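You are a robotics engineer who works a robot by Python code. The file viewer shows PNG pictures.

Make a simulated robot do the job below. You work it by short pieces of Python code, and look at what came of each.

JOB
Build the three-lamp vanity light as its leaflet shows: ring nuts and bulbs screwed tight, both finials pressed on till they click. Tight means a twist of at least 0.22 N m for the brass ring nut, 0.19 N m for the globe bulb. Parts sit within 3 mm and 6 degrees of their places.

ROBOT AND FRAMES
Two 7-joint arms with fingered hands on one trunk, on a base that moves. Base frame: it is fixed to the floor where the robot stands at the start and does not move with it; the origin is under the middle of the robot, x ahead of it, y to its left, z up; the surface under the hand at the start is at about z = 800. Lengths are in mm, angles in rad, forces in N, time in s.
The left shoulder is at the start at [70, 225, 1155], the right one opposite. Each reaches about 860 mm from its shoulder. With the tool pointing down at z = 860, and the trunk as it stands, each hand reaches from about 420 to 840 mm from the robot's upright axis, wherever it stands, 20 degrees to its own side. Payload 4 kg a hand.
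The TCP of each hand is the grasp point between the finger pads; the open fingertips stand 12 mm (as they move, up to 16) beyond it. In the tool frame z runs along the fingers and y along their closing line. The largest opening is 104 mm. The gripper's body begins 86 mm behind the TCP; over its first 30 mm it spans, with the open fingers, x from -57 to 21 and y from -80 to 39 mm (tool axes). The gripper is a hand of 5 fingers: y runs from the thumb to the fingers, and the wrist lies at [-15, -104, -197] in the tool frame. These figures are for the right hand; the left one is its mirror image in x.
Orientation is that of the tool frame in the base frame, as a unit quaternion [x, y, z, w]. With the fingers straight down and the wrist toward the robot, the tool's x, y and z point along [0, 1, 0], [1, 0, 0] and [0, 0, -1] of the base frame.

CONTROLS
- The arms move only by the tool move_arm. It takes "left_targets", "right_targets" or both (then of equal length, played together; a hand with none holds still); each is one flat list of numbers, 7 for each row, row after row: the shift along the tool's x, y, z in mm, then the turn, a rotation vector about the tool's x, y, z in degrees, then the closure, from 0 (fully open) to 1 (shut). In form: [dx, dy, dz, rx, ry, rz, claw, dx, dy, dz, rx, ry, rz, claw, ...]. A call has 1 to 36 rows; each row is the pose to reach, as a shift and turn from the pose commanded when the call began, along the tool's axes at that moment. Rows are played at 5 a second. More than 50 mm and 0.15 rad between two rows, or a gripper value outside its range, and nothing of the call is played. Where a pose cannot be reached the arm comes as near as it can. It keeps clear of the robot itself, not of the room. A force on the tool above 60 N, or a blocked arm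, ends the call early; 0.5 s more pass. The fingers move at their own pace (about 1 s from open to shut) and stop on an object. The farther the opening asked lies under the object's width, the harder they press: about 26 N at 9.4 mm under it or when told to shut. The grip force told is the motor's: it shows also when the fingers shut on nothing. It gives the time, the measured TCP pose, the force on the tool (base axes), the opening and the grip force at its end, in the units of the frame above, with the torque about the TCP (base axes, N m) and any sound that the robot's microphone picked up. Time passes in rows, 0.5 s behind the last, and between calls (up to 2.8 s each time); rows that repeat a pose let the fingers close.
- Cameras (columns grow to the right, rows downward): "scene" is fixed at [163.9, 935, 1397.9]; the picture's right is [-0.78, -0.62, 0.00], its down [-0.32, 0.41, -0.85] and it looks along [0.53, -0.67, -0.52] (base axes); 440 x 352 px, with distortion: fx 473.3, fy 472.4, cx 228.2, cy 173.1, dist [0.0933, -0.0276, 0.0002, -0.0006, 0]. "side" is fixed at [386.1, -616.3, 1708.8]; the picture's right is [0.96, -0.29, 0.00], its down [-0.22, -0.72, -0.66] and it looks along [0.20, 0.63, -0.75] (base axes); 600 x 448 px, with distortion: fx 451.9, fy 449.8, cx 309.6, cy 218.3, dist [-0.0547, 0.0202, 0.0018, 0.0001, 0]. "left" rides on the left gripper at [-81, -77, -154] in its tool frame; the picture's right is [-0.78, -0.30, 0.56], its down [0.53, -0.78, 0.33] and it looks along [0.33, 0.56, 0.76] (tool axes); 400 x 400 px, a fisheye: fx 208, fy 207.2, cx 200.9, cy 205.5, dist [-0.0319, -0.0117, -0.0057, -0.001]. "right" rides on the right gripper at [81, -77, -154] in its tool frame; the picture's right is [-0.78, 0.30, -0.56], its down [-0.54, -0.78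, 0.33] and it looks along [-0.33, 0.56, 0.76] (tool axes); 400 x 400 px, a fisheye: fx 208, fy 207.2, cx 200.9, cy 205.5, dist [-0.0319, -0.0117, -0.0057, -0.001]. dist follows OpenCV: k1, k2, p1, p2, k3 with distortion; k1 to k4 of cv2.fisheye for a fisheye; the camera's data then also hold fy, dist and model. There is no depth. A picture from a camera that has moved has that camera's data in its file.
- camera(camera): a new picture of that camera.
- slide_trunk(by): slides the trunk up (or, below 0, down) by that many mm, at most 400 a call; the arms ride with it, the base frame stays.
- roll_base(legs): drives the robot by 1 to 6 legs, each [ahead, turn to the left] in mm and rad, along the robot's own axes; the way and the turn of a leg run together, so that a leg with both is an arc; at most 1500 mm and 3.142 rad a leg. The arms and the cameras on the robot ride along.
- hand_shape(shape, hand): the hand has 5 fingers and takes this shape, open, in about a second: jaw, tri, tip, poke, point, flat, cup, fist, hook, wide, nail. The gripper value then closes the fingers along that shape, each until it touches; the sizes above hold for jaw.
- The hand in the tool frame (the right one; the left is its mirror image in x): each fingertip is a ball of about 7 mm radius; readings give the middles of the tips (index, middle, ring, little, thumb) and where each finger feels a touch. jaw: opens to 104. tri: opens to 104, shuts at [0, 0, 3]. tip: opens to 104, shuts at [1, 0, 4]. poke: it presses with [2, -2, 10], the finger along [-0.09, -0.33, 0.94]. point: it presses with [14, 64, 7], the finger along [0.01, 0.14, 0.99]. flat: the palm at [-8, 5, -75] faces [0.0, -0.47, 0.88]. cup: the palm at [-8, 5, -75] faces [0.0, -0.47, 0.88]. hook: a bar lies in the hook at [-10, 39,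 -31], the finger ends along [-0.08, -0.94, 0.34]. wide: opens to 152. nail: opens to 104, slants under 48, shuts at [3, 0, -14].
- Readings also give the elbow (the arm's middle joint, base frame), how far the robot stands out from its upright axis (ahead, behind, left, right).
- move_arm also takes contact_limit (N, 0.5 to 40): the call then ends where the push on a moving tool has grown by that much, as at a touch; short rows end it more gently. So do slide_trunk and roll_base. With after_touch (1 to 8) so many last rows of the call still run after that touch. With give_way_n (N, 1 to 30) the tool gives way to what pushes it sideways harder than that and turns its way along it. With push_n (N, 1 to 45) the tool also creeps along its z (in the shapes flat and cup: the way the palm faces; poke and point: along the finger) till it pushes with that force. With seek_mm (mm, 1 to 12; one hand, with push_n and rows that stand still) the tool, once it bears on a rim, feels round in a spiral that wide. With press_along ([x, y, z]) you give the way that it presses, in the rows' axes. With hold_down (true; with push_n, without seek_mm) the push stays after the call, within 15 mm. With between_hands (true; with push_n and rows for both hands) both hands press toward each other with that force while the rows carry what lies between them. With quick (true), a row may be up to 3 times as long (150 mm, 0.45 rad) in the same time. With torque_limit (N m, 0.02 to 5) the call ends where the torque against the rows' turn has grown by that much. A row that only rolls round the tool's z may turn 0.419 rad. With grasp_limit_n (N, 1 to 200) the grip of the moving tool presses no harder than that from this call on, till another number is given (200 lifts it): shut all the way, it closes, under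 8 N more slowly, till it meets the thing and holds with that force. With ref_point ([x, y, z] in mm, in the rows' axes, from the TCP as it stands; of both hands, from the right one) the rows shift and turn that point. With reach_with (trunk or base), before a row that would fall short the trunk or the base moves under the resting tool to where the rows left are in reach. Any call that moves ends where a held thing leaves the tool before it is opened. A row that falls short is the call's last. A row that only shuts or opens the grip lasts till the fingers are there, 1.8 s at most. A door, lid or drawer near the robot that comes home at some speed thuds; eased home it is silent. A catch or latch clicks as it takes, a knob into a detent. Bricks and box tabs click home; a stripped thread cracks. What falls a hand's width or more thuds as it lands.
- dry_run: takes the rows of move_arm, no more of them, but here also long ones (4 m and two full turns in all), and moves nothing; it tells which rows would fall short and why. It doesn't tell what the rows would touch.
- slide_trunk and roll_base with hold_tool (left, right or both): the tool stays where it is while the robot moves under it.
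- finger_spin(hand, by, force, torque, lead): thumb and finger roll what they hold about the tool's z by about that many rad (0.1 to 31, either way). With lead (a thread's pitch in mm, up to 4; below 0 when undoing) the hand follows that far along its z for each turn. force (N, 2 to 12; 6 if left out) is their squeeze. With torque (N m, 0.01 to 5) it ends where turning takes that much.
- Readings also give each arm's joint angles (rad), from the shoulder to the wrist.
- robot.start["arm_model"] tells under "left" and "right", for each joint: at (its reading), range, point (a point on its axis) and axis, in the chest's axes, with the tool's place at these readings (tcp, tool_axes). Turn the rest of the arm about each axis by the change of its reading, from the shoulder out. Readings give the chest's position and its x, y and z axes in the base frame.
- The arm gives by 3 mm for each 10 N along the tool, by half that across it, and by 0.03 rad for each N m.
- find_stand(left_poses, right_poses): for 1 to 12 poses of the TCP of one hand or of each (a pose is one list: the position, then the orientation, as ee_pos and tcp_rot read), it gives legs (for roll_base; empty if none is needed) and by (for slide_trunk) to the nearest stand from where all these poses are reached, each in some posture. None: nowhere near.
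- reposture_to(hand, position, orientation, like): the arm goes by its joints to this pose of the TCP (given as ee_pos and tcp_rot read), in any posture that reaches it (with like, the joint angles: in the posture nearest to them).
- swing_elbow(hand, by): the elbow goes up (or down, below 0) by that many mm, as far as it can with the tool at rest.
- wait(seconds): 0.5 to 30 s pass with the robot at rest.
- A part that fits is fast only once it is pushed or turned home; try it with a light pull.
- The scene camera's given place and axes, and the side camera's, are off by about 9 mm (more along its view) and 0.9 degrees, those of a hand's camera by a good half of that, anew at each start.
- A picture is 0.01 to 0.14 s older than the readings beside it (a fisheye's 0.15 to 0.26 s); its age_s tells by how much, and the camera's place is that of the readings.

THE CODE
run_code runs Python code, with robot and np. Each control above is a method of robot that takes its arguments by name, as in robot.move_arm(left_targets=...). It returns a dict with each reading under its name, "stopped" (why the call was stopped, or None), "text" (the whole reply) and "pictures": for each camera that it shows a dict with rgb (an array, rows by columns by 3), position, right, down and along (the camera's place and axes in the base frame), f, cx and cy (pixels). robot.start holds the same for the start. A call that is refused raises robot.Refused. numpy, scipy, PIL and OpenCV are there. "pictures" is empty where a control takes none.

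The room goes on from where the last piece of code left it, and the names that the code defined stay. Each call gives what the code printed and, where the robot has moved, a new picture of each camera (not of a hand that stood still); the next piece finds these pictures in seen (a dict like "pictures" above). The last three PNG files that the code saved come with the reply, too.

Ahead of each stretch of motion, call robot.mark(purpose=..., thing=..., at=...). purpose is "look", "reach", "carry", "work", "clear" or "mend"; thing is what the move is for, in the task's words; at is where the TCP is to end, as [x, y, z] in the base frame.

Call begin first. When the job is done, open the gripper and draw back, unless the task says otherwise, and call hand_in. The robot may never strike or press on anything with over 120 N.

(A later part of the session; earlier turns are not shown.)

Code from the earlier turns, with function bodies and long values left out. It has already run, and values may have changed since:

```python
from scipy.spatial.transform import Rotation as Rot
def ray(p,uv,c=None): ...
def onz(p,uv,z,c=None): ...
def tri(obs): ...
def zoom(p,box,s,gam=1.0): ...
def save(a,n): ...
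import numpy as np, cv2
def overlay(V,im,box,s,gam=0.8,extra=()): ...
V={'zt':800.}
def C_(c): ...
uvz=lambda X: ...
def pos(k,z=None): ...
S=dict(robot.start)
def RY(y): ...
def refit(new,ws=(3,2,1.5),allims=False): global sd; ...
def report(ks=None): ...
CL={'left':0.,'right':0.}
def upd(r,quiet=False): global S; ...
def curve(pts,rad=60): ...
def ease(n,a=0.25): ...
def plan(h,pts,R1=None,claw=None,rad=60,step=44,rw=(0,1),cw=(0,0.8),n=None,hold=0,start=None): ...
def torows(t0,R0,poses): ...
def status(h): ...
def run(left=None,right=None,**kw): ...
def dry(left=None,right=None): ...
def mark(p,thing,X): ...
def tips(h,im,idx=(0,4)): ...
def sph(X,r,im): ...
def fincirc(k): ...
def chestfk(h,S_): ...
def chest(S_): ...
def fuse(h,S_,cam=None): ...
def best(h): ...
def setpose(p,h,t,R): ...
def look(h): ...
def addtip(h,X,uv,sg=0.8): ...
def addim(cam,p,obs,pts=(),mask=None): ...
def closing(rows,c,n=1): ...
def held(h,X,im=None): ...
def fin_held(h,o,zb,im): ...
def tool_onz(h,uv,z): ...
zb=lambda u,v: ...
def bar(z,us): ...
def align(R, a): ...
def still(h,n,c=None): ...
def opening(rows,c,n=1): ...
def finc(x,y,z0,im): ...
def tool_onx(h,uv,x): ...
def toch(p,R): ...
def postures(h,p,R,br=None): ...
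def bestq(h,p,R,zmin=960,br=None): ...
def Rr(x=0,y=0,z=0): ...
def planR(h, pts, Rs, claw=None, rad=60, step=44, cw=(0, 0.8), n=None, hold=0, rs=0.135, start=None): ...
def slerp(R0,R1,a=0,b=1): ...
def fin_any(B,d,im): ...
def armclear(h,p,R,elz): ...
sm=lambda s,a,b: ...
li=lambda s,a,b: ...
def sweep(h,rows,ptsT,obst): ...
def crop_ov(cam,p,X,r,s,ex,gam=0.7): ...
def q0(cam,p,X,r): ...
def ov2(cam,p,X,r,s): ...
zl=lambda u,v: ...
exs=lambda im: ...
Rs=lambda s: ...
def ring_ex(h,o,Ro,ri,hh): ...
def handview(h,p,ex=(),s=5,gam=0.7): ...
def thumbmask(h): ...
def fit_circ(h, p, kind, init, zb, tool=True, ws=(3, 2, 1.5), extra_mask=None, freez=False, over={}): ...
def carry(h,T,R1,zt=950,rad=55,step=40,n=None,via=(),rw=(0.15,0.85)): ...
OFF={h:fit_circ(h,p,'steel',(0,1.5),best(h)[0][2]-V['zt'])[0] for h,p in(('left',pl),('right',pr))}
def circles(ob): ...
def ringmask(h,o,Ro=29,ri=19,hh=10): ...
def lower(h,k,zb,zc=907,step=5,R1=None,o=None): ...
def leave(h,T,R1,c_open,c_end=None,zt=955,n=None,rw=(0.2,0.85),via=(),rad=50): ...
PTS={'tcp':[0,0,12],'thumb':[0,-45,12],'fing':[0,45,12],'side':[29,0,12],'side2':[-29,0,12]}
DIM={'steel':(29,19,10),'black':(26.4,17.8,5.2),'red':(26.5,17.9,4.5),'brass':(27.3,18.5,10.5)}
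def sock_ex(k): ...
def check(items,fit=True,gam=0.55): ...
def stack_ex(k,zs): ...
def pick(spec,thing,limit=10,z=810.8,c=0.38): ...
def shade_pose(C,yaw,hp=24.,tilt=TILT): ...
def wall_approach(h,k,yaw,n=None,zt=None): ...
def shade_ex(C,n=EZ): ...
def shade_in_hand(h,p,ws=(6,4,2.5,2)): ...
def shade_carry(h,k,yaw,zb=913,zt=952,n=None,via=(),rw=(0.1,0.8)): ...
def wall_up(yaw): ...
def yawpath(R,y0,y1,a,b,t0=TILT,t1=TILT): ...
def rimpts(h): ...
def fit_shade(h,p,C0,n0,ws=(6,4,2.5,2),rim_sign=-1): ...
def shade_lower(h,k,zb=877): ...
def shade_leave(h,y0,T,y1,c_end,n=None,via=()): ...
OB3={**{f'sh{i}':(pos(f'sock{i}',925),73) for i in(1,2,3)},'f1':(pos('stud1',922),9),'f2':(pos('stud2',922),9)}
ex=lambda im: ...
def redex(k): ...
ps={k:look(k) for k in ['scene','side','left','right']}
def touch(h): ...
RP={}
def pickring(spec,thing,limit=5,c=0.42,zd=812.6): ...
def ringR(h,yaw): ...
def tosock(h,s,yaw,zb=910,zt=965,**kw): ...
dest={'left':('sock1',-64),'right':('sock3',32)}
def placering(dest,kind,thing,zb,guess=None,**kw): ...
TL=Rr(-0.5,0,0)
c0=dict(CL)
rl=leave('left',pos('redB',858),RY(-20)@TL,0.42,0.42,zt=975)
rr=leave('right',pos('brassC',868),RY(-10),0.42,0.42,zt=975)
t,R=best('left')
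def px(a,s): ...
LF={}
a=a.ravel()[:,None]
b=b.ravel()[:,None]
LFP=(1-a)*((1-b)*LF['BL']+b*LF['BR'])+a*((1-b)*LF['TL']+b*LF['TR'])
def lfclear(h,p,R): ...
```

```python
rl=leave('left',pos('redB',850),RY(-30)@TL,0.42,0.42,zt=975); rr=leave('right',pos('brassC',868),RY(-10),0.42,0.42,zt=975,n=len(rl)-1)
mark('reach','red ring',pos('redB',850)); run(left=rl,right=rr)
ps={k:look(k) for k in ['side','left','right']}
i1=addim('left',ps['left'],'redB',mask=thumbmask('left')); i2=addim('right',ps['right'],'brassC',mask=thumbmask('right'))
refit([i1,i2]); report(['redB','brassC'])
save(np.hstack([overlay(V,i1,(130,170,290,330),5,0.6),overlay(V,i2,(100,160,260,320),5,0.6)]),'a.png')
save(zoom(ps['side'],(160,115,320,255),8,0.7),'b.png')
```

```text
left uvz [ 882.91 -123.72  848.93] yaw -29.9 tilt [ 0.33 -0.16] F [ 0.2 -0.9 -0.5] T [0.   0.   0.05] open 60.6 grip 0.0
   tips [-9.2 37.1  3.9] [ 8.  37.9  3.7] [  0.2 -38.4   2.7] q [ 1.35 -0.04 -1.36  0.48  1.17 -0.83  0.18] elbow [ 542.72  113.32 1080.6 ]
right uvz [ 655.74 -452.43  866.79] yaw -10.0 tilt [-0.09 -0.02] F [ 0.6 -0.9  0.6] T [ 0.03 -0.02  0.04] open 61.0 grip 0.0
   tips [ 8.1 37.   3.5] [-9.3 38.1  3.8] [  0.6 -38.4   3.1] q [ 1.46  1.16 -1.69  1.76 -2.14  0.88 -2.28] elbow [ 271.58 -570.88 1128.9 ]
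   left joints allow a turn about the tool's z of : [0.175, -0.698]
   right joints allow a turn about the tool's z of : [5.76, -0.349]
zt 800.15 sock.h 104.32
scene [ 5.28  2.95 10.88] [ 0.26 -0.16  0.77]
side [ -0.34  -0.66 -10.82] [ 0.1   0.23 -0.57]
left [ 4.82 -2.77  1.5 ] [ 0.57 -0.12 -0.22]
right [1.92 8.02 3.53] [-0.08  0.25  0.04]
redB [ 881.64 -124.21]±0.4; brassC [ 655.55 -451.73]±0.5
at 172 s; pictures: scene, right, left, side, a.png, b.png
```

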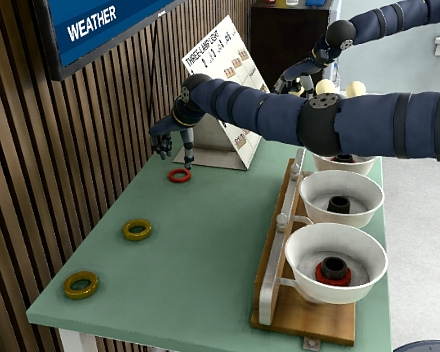

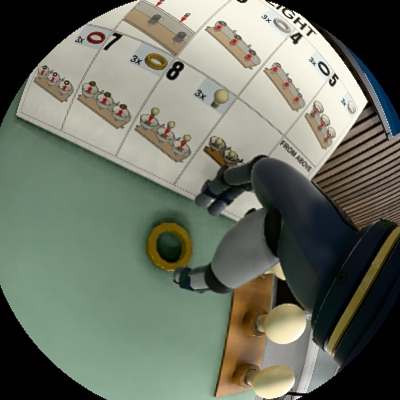

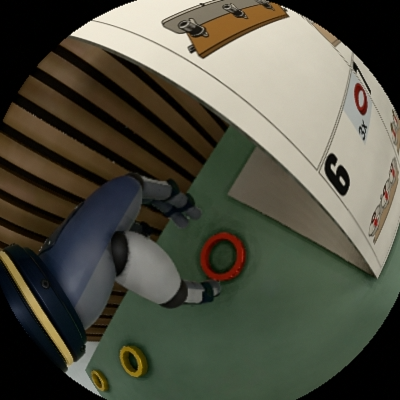

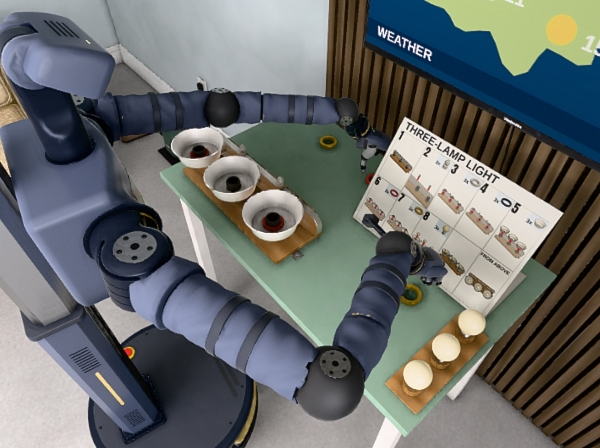

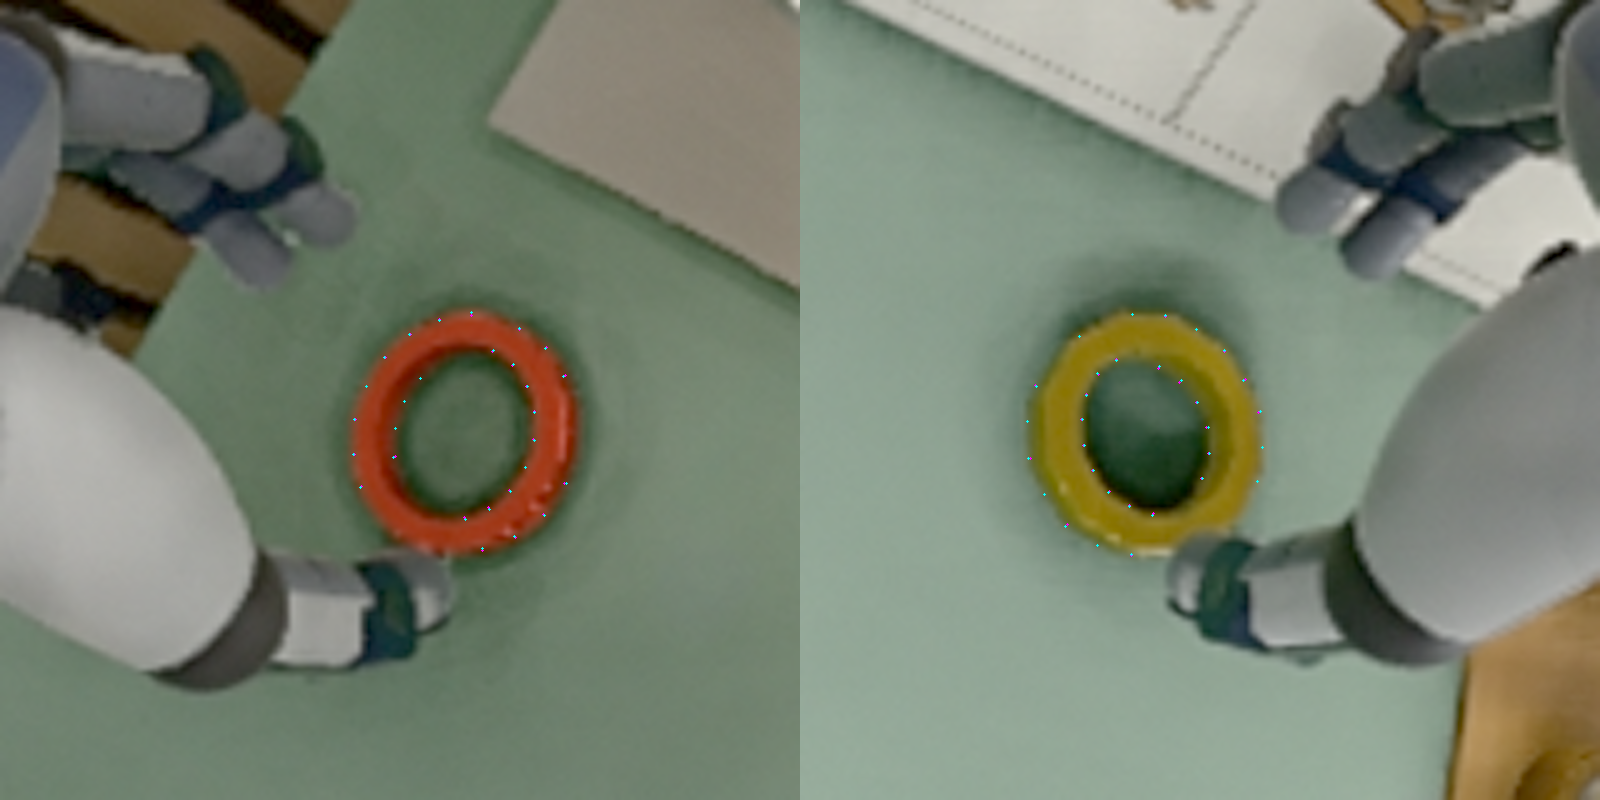

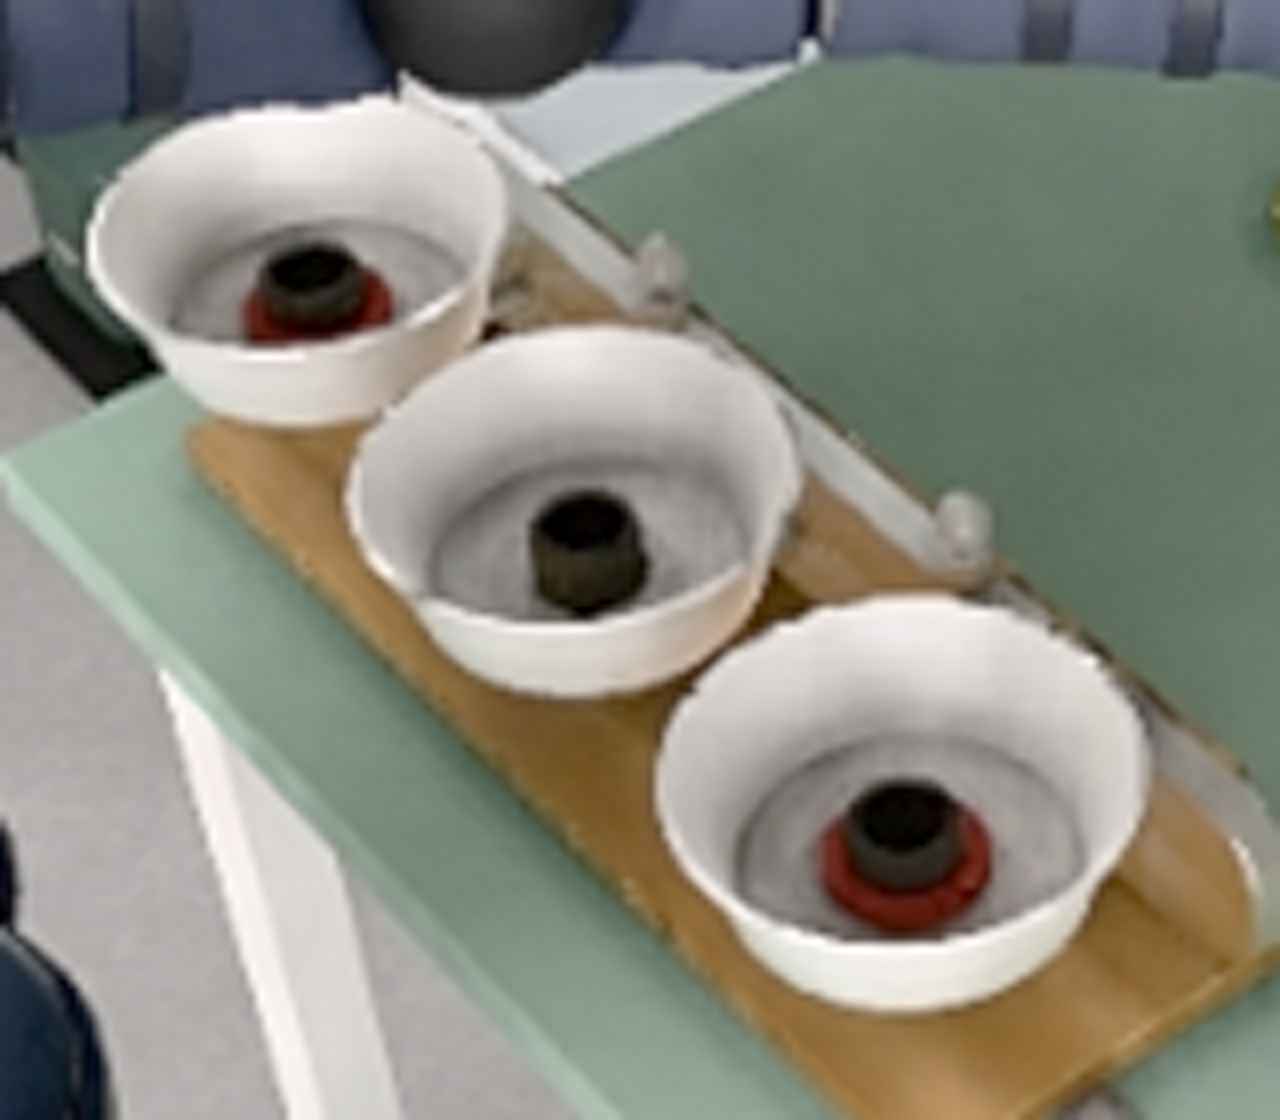

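```python
h='left'; st=(pos('redB',812.3),RY(-30)@TL); T=pos('sock2',922)
rows=plan(h,[np.r_[st[0][:2],968],np.r_[T[:2],968],T],RY(-76)@TL,rad=55,step=44,rw=(0.15,0.85),start=st)
t,R=best(h); pts=[(st[0],st[1],0.42)]+[(st[0]+st[1]@r[:3],st[1]@Rot.from_rotvec(np.radians(r[3:6])).as_matrix(),0.42) for r in rows]+[(pos('sock2',894),RY(-76)@TL,0.42)]
r=dry(left=torows(t,R,pts))
if 'every row is in reach' in r['text']:
    spec={'left':('redB',RY(-30)@TL)}; dest={'left':('sock2',-76)}
    p0=pickring(spec,'red ring',limit=4.5)
    tc=touch(h)
    if 39<S[h+'_opening']<47 and np.linalg.norm(OFF[h][:2])<5.5 and all(x is not None for x in tc):
        print(placering(dest,'red','red ring',881.5,guess=lambda y:y*0.85,zt=968))
```

```text
DRY every row is in reach
left fingertips at the last pose, as now bent (base frame): [[462.0, 219.0, 890.0], [476.0, 228.0, 890.0], [462.0, 275.0, 948.0], [470.0, 283.0, 955.0], [423.0, 283.0, 890.0]]
left uvz [ 881.97 -122.99  813.  ] yaw -29.9 tilt [ 0.45 -0.52] F [-0.1 -0.1  0.9] T [ 0.02 -0.04  0.02] open 60.6 grip 0.0
   tips [-9.2 37.1  3.9] [ 8.  37.9  3.7] [  0.2 -38.4   2.7] q [ 1.3  -0.08 -1.34  0.38  1.17 -0.76  0.11] elbow [ 532.68   99.4  1063.7 ]
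   left joints allow a turn about the tool's z of : [0.0, -0.524]
left uvz [ 881.26 -123.49  812.5 ] yaw -29.9 tilt [ 0.37 -0.55] F [-0.3  0.7  3.7] T [ 0.    0.14 -0.01] open 44.1 grip 4.0
   tips [-9.2 27.3  3.7] [ 8.  26.7  3.9] [  0.3 -35.7   3.4] q [ 1.29 -0.09 -1.33  0.37  1.17 -0.75  0.1 ] elbow [ 535.14   99.51 1064.3 ]
   left_mean force : [-0.21, 0.27, 3.72]
   left_touch : [[-5.0, 21.2, 3.7], [7.6, 21.3, 4.0], None, None, [-1.1, -34.5, 8.1]]
   right_mean force : [0.08, 0.05, 0.03]
   left joints allow a turn about the tool's z of : [0.0, -0.524]
left offset [ 0.69 -3.21 12.42] axis [ 0.01 -0.01  1.  ] (29, 0.21) touch [[-5.0, 21.2, 3.7], [7.6, 21.3, 4.0], [-1.1, -34.5, 8.1]]
left uvz [512.    47.09 920.93] yaw -76.3 tilt [-0.15 -0.45] F [-0.4  0.2  0.2] T [ 0.   -0.02 -0.01] open 43.6 grip 4.5
   tips [-9.3 26.   4. ] [ 8.1 25.8  4.4] [  1.3 -34.2   3.2] q [ 1.17  1.1  -1.25  2.37  1.39 -1.02  0.05] elbow [ 420.5   451.84 1087.2 ]
   left_touch : [[-7.0, 21.3, 4.6], [8.1, 20.5, 3.6], None, None, [0.5, -29.6, 4.2]]
   left joints allow a turn about the tool's z of : [3.491, -0.349]
left refit [ 1.01 -2.22 12.42] (29, 0.12) ring [511.66  49.4  908.45] touch [[-7.0, 21.3, 4.6], [8.1, 20.5, 3.6], [0.5, -29.6, 4.2]]
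left uvz [511.53  45.65 892.9 ] yaw -75.8 tilt [-0.08 -0.85] F [0.7 1.3 2.8] T [0.08 0.03 0.  ] open 43.8 grip 4.6
   tips [-9.3 26.   4. ] [ 8.1 25.8  4.4] [  0.  -34.5   3. ] q [ 1.1   1.11 -1.28  2.36  1.31 -0.96  0.05] elbow [ 416.48  453.63 1078.  ]
   left_touch : [[-6.5, 21.1, 4.2], [7.2, 20.9, 3.7], None, None, [-0.8, -31.6, 6.3]]
   left joints allow a turn about the tool's z of : [3.491, -0.524]
left ring [511.95  47.87 880.44] touch [[-6.5, 21.1, 4.2], [7.2, 20.9, 3.7], [-0.8, -31.6, 6.3]]
True
at 181 s; pictures: scene, left, side, a.png, b.png
```

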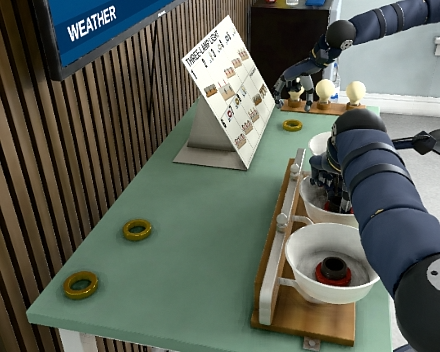

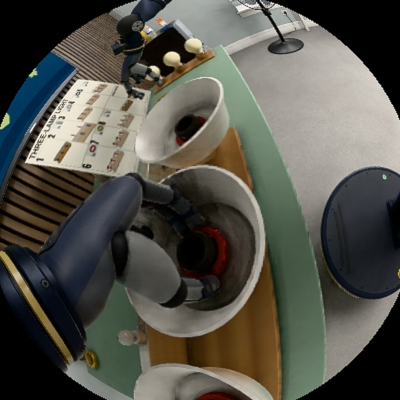

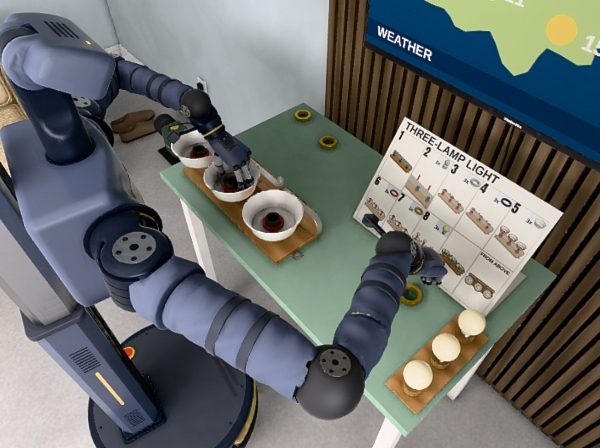

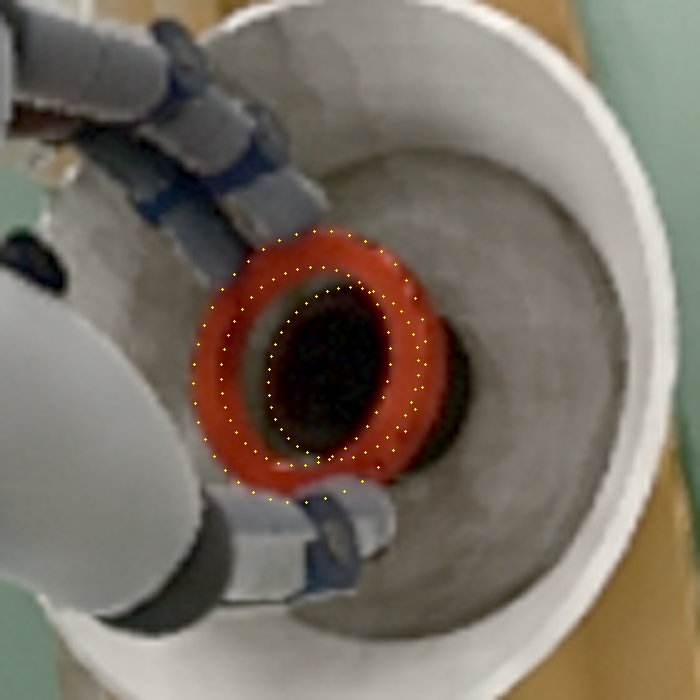

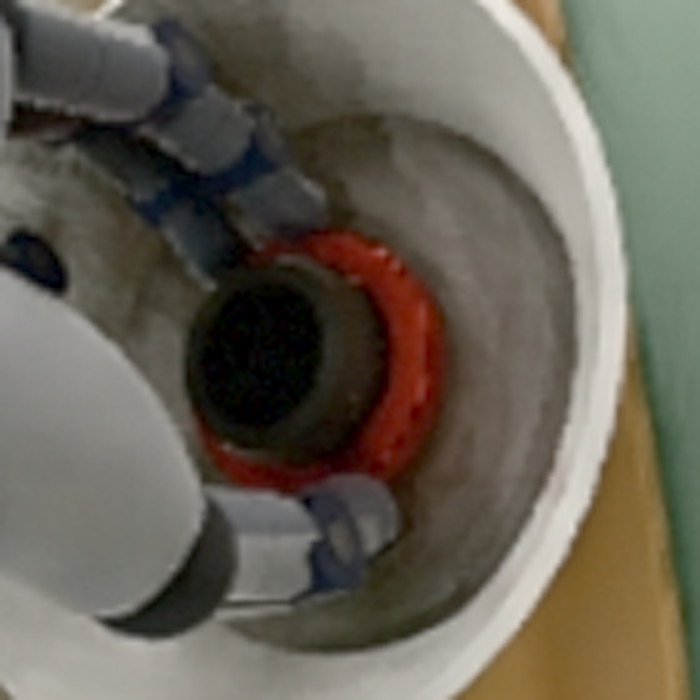

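```python
sp=seen['side']
save(zoom(sp,(440,330,600,448),8,0.6),'a.png')
for a in((1203,938),(1300,1005),(1400,1070)): print(uvz(onz(sp,px(a,2.5)[None],0,C_('side'))[0]))
print(uvz(pos('tc1')))
for y in(-20,-10,0,10,20): print(y,bestq('left',pos('brassA',812),RY(y)),bestq('left',pos('brassA',870),RY(y)))
for y in(-40,-30,-20,-10,0,10): print('B',y,bestq('left',pos('brassB',812),RY(y)))
```

```text
[1081.19 -643.45    0.  ]
[1105.15 -804.9     0.  ]
[1133.52 -957.14    0.  ]
[985.1  322.92 798.02]
-20 (array([ 1.1 ,  0.36, -0.12,  0.47,  0.6 , -1.01, -0.57]), np.float64(0.44), array([ 525.7 ,  262.99, 1025.44])) (array([ 1.11,  0.37, -0.1 ,  0.62,  0.55, -1.17, -0.49]), np.float64(0.59), array([ 526.71,  268.12, 1031.09]))
-10 (array([ 1.02,  0.33, -0.07,  0.62,  0.42, -1.03, -0.31]), np.float64(0.58), array([ 516.72,  257.38, 1003.06])) (array([ 1.06,  0.35, -0.06,  0.74,  0.39, -1.18, -0.27]), np.float64(0.7), array([ 521.  ,  260.85, 1013.57]))
0 (array([ 0.98,  0.3 , -0.05,  0.7 ,  0.25, -1.05, -0.07]), np.float64(0.66), array([512.19, 248.65, 990.98])) (array([ 1.03,  0.38, -0.2 ,  0.8 ,  0.37, -1.18,  0.02]), np.float64(0.77), array([ 516.43,  269.09, 1008.38]))
10 (array([ 0.97,  0.3 , -0.12,  0.73,  0.15, -1.07,  0.19]), np.float64(0.7), array([510.62, 246.49, 987.44])) (array([ 1.04,  0.41, -0.36,  0.83,  0.35, -1.19,  0.3 ]), np.float64(0.8), array([ 515.73,  276.77, 1011.46]))
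20 (array([ 0.98,  0.29, -0.2 ,  0.72,  0.07, -1.1 ,  0.44]), np.float64(0.69), array([512.68, 243.37, 990.03])) (array([ 1.1 ,  0.47, -0.62,  0.83,  0.41, -1.2 ,  0.61]), np.float64(0.79), array([ 519.21,  288.82, 1027.77]))
B -40 (array([ 1.04,  0.29, -0.52,  0.72,  0.9 , -1.07, -0.52]), np.float64(0.69), array([ 520.16,  235.38, 1001.55]))
B -30 (array([ 1.1 ,  0.42, -0.94,  0.84,  1.06, -0.93, -0.13]), np.float64(0.8), array([ 521.76,  269.85, 1020.31]))
B -20 (array([ 1.22,  0.48, -1.31,  0.91,  1.11, -0.83,  0.26]), np.float64(0.88), array([ 528.69,  285.87, 1050.66]))
B -10 (array([ 1.34,  0.49, -1.59,  0.95,  1.1 , -0.79,  0.63]), np.float64(0.89), array([ 536.74,  285.34, 1079.09]))
B 0 (array([ 1.33,  0.46, -1.57,  0.97,  0.96, -0.89,  0.88]), np.float64(0.86), array([ 538.35,  277.61, 1076.3 ]))
B 10 (array([ 1.32,  0.43, -1.55,  0.95,  0.86, -0.99,  1.08]), np.float64(0.83), array([ 540.86,  265.41, 1073.55]))
at 181 s; pictures: a.png
```

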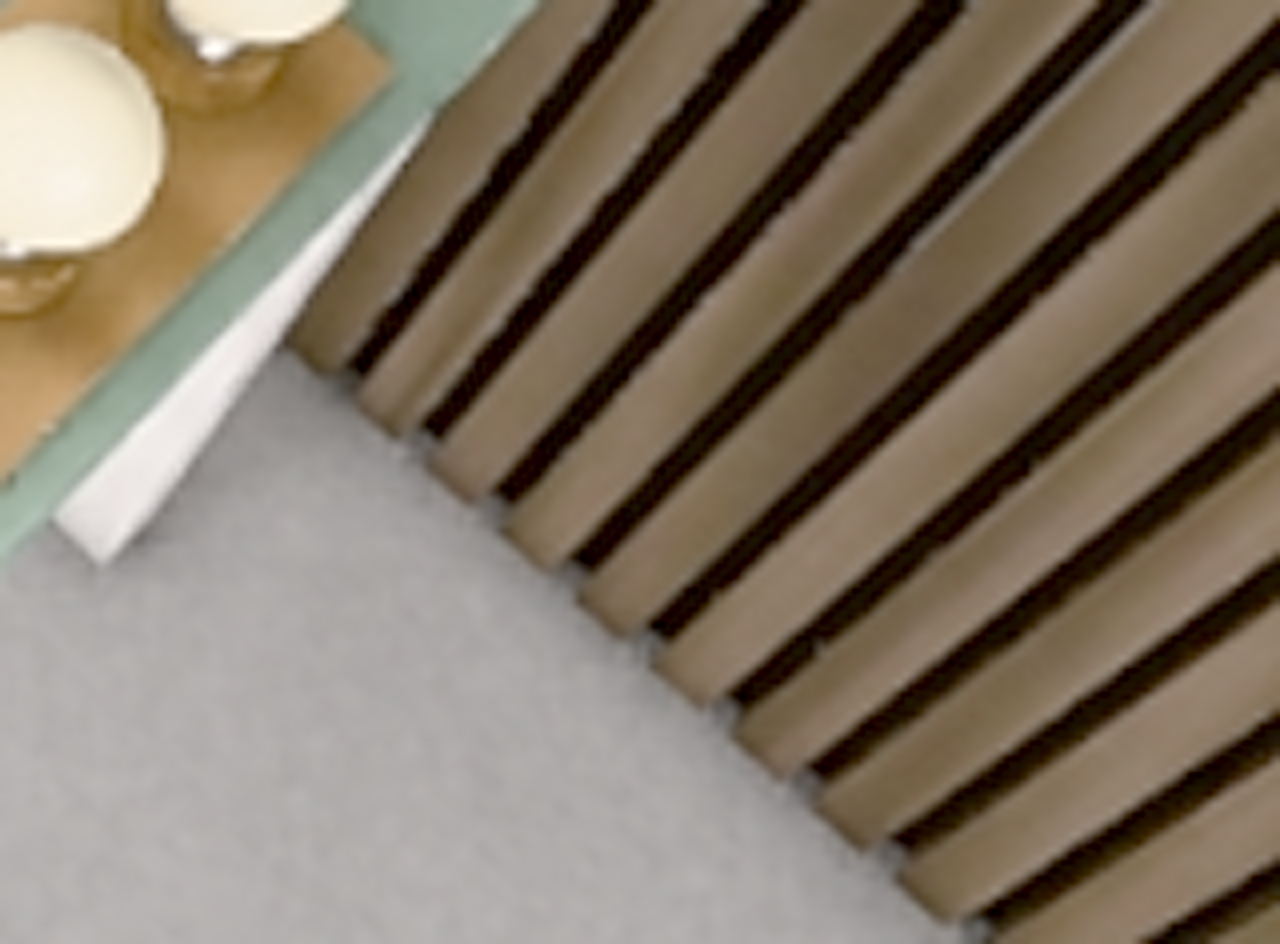

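```python
pp=np.array([(330,375),(400,437),(478,500),(552,570),(630,637),(708,708),(787,778),(866,850),(947,922)])
X=np.array([uvz(x) for x in onz(sp,px(pp,8)+[440,330],0,C_('side'))]); print(X); f=np.polyfit(X[:,1],X[:,0],1); print(f,np.polyval(f,257))
# left end of the slat wall, as a vertical edge in the side picture
for a in((822,20),(812,270)):
    t_,v_=ray(sp,px(a,2.5)[None],C_('side')); 
    print([uvz(t_+v_[0]*s).round(0).tolist() for s in (1100,1200,1300,1400,1500)])
```

```text
[[1075.69 -646.94    0.  ]
 [1075.51 -688.2     0.  ]
 [1077.85 -731.49    0.  ]
 [1075.82 -774.5     0.  ]
 [1076.49 -817.02    0.  ]
 [1075.53 -859.63    0.  ]
 [1075.36 -901.34    0.  ]
 [1074.4  -942.57    0.  ]
 [1074.16 -983.46    0.  ]]
[   0.01 1080.37] 1081.8522506441675
[[794.0, 10.0, 1289.0], [858.0, 77.0, 1250.0], [921.0, 144.0, 1211.0], [984.0, 210.0, 1173.0], [1048.0, 277.0, 1134.0]]
[[721.0, -67.0, 1096.0], [778.0, -7.0, 1039.0], [835.0, 53.0, 982.0], [892.0, 113.0, 926.0], [948.0, 173.0, 869.0]]
at 181 s; pictures: none, as the robot has not moved
```

```python
c0=dict(CL); rl=leave('left',pos('brassA',862),RY(-5),0.42,0.3,zt=975); r=dry(left=rl); print(sweep('left',rl,PTS,OB3))
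if 'every row is in reach' in r['text']:
    mark('reach','brass ring nut',pos('brassA',862)); run(left=rl)
    upd(robot.hand_shape(shape='tip',hand='left')); CL['left']=0
    mark('reach','brass ring nut',pos('brassC',813))
    upd(robot.hand_shape(shape='tip',hand='right')); CL['right']=0
    ps={k:look(k) for k in ['side','left','right']}; status('left'); status('right')
    i1=addim('left',ps['left'],'brassA',mask=thumbmask('left')); i2=addim('right',ps['right'],'brassC')
    refit([i1,i2]); report(['brassA','brassB','brassC','sock1','sock2','sock3'])
    save(np.hstack([overlay(V,i1,(130,170,290,330),5,0.6),overlay(V,i2,(100,160,260,320),5,0.6)]),'a.png')
    save(zoom(ps['side'],(160,115,320,255),8,0.7),'b.png')
else: CL.update(c0)
```

```text
DRY every row is in reach
left fingertips at the last pose, as now bent (base frame): [[768.0, 611.0, 857.0], [763.0, 627.0, 857.0], [727.0, 632.0, 924.0], [723.0, 643.0, 930.0], [708.0, 600.0, 858.0]]
{('tcp', 'sh2'): 0, ('tcp', 'f1'): 52, ('thumb', 'sh1'): 53, ('thumb', 'sh2'): 0, ('thumb', 'f1'): 42, ('fing', 'sh2'): 0, ('fing', 'sh3'): 52, ('fing', 'f1'): 86, ('fing', 'f2'): 75, ('side', 'sh2'): 0, ('side', 'f1'): 52, ('side2', 'sh1'): 87, ('side2', 'sh2'): 0, ('side2', 'f1'): 51}
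left uvz [924.93 254.78 861.96] yaw -5.3 tilt [-0.01  0.22] F [-0.7  0.   0.1] T [-0.01 -0.02 -0.01] open 71.5 grip 0.1
   tips [-8.7 42.8  4.2] [ 9.3 43.1  4.3] [  0.1 -44.    2.6] q [ 1.28  0.64 -1.22  0.78  1.17 -0.89  0.19] elbow [ 517.92  334.98 1079.3 ]
   left joints allow a turn about the tool's z of : [0.349, -1.047]
left uvz [924.91 254.96 862.24] yaw -5.2 tilt [-0.04  0.22] F [0.5 0.3 0.5] T [0.01 0.02 0.01] open 102.8 grip 0.1
   tips [-0.1 57.6  3.5] [  8.   -3.6 -47.4] [ -0.1 -58.8   2. ] q [ 1.28  0.64 -1.22  0.78  1.17 -0.89  0.19] elbow [ 516.38  334.46 1078.7 ]
right uvz [ 655.68 -451.64  867.03] yaw -10.1 tilt [-0.08 -0.01] F [ 0.9  0.3 -1. ] T [-0.02 -0.04  0.  ] open 98.6 grip 0.2
   tips [ 0.2 58.   2.8] [ -8.4  -3.2 -45.4] [ -0.3 -57.8   1.6] q [ 1.48  1.16 -1.71  1.76 -2.14  0.87 -2.27] elbow [ 272.17 -571.04 1132.9 ]
zt 800.13 sock.h 104.34
scene [ 5.17  2.97 10.94] [ 0.27 -0.16  0.78]
side [ -0.5   -0.75 -11.05] [ 0.1   0.24 -0.56]
left [ 4.78 -2.79  1.54] [ 0.58 -0.11 -0.21]
right [1.85 8.09 3.46] [-0.09  0.26  0.05]
brassA [925.93 256.48]±0.4; brassB [894.63  93.45]±0.4; brassC [ 655.53 -451.93]±0.4; sock1 [511.72 219.63]±0.3; sock2 [510.9   48.93]±0.3; sock3 [ 510.95 -121.1 ]±0.3
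at 188 s; pictures: scene, right, left, side, a.png, b.png
```

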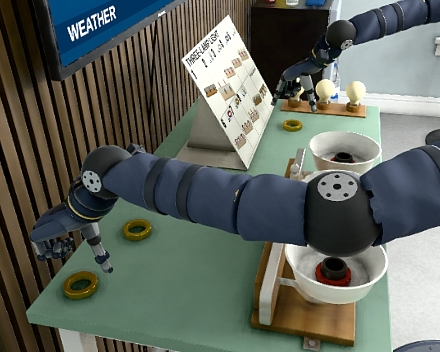

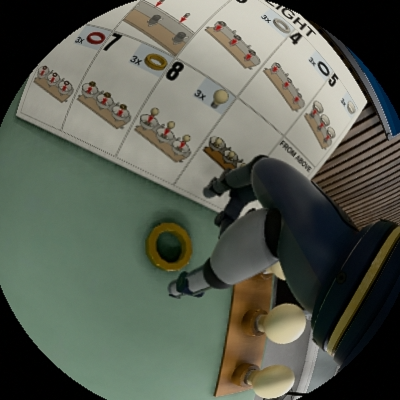

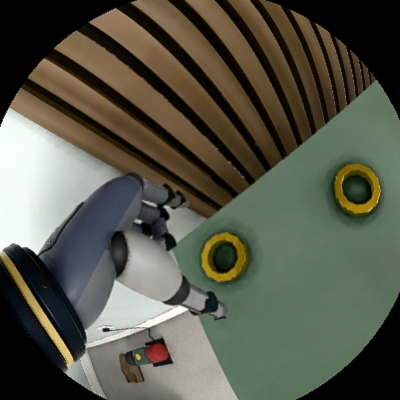

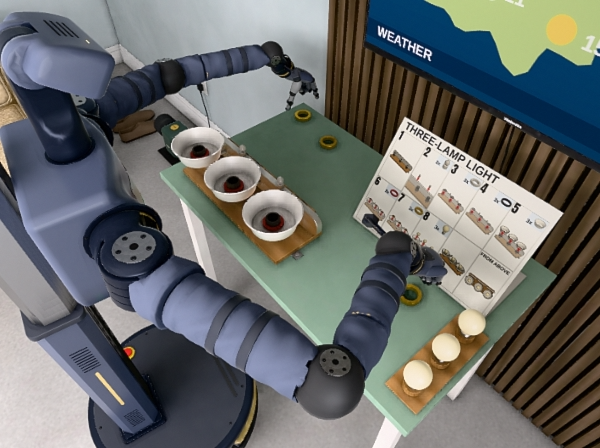

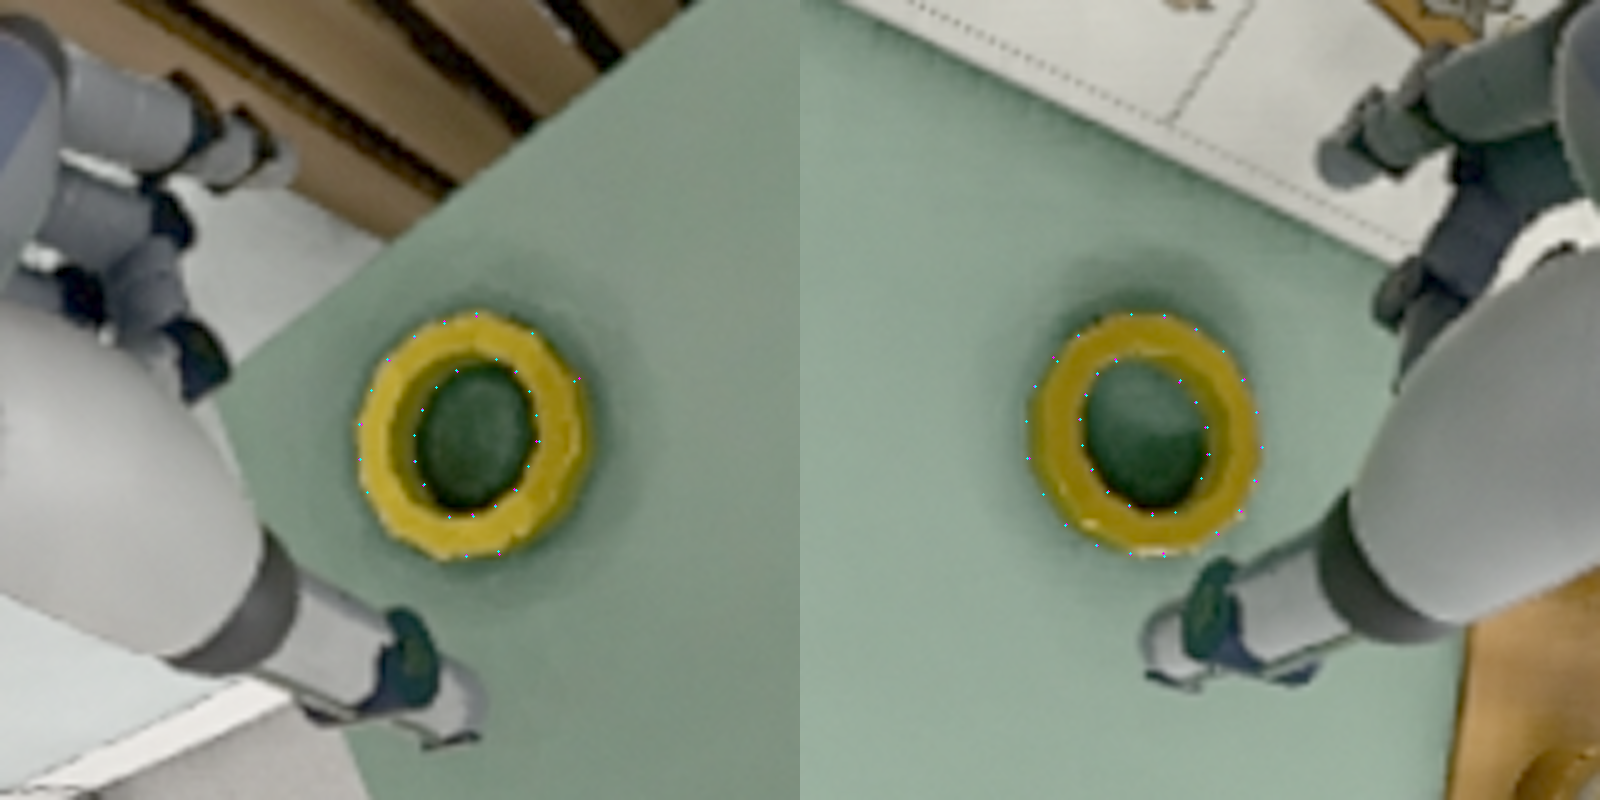

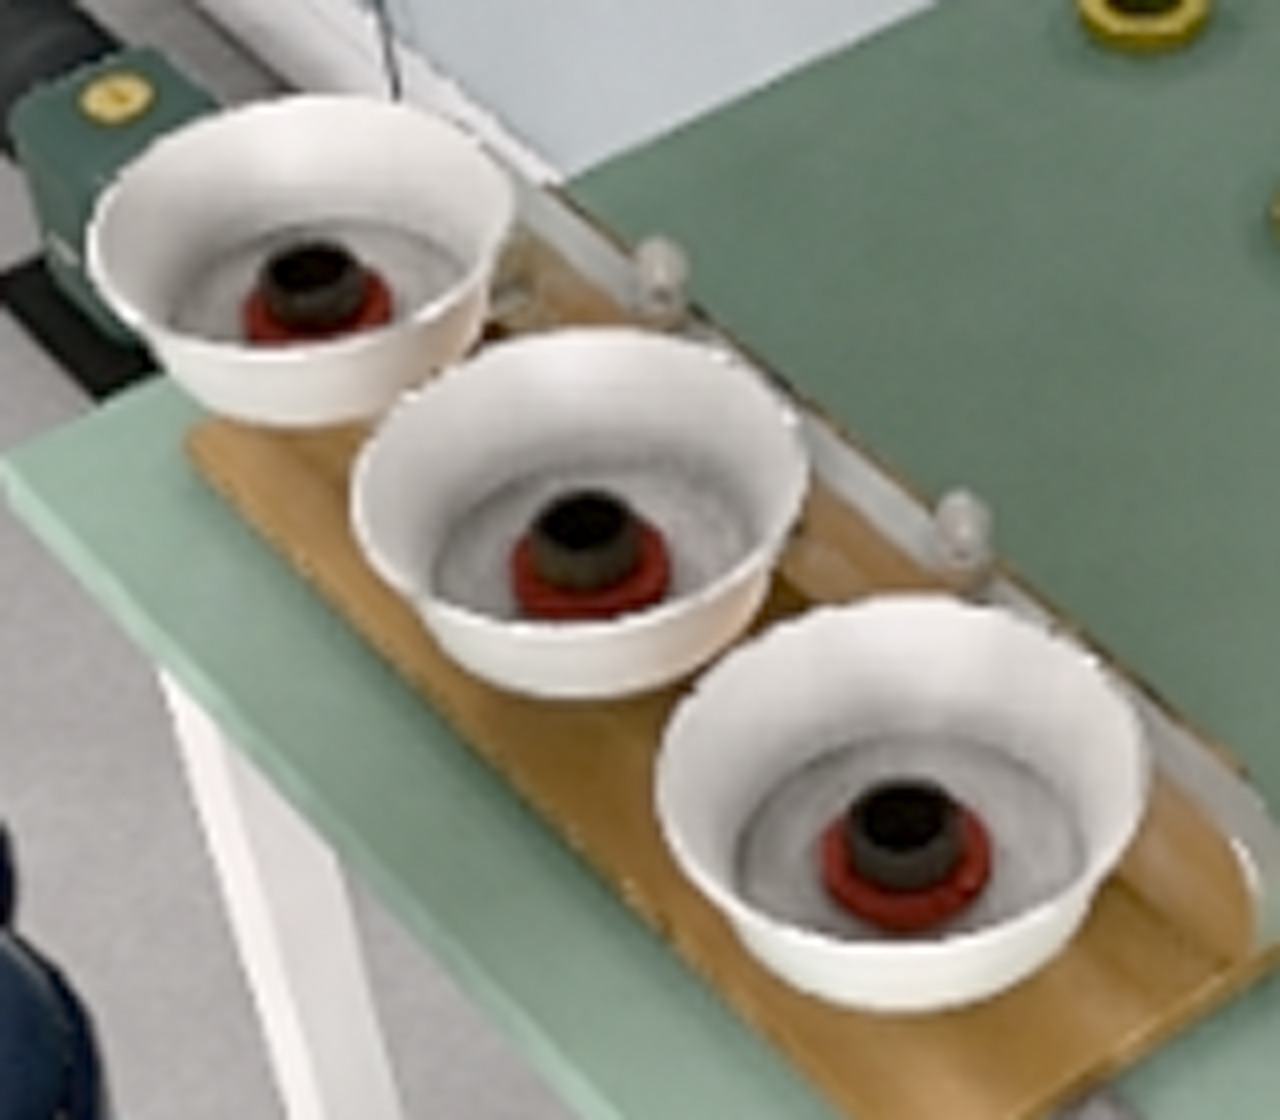

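```python
DIM['brass']=(27.3,18.5,11.5)
def picknut(spec,limit=10,c=0.33,zd=812.6):
    rows={}
    for h,(k,R) in spec.items():
        T=pos(k,zd)-R@[0,-0.3,0]; rows[h]=closing(plan(h,[T+[0,0,26],T],R,claw=c,cw=(0,0.6),n=6,hold=1),1.0,2)
    mark('reach','brass ring nut',T); run(**rows,grasp_limit_n=limit); ps_={}
    for h,(k,R) in spec.items():
        ps_[h]=look(h); t,Rn=best(h); c_,_,_,q=fit_circ(h,ps_[h],'brass',pos(k)[:2],V['zt'],tool=False); c_[2]=V['zt']
        OFF[h]=Rn.T@(c_-t); RP[h]=Rn.T@[0,0,-1]; print(h,'offset',OFF[h],'axis',RP[h].round(3),q,'touch',touch(h))
    save(np.hstack([handview(h,ps_[h],ring_ex(h,OFF[h],*DIM['brass']),s=6,gam=0.6) for h in spec]),'a.png')
    return ps_
p0=picknut({'left':('brassA',RY(-5)),'right':('brassC',RY(-10))})
```

```text
left uvz [927.47 257.58 811.93] yaw -4.6 tilt [0.07 0.1 ] F [0.2 1.  0.8] T [ 0.03 -0.07  0.03] open 49.9 grip 9.7
   tips [-0.2 31.6  4.5] [  8.2  -3.  -55. ] [  0.5 -33.    3. ] q [ 1.22  0.58 -1.2   0.65  1.17 -0.8   0.14] elbow [ 518.55  315.53 1057.1 ]
right uvz [ 655.95 -452.42  812.29] yaw -9.9 tilt [-0.08 -0.03] F [0.7 0.2 0. ] T [ 0.01 -0.06  0.01] open 48.1 grip 9.8
   tips [ 0.  29.6  4.1] [ -9.7  -4.3 -54.4] [  0.1 -34.7   3. ] q [ 1.37  1.12 -1.74  1.7  -2.25  0.77 -2.2 ] elbow [ 279.67 -559.16 1112.  ]
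   left_mean force : [0.21, 0.17, 1.37]
   left_touch : [[-1.1, 29.0, 5.1], None, None, None, [0.7, -27.1, 3.1]]
   right_mean force : [-0.03, 0.15, 0.33]
   right_touch : [[0.2, 26.5, 5.2], None, None, None, [0.4, -28.4, 3.0]]
   left joints allow a turn about the tool's z of : [0.175, -1.047]
   right joints allow a turn about the tool's z of : [2.967, -0.349]
left offset [-1.34  1.15 12.21] axis [-0. -0.  1.] (29, 0.19) touch [[-1.1, 29.0, 5.1], None, [0.7, -27.1, 3.1]]
right offset [-0.91 -1.08 12.39] axis [0. 0. 1.] (29, 0.22) touch [[0.2, 26.5, 5.2], None, [0.4, -28.4, 3.0]]
at 192 s; pictures: scene, right, left, side, a.png
```

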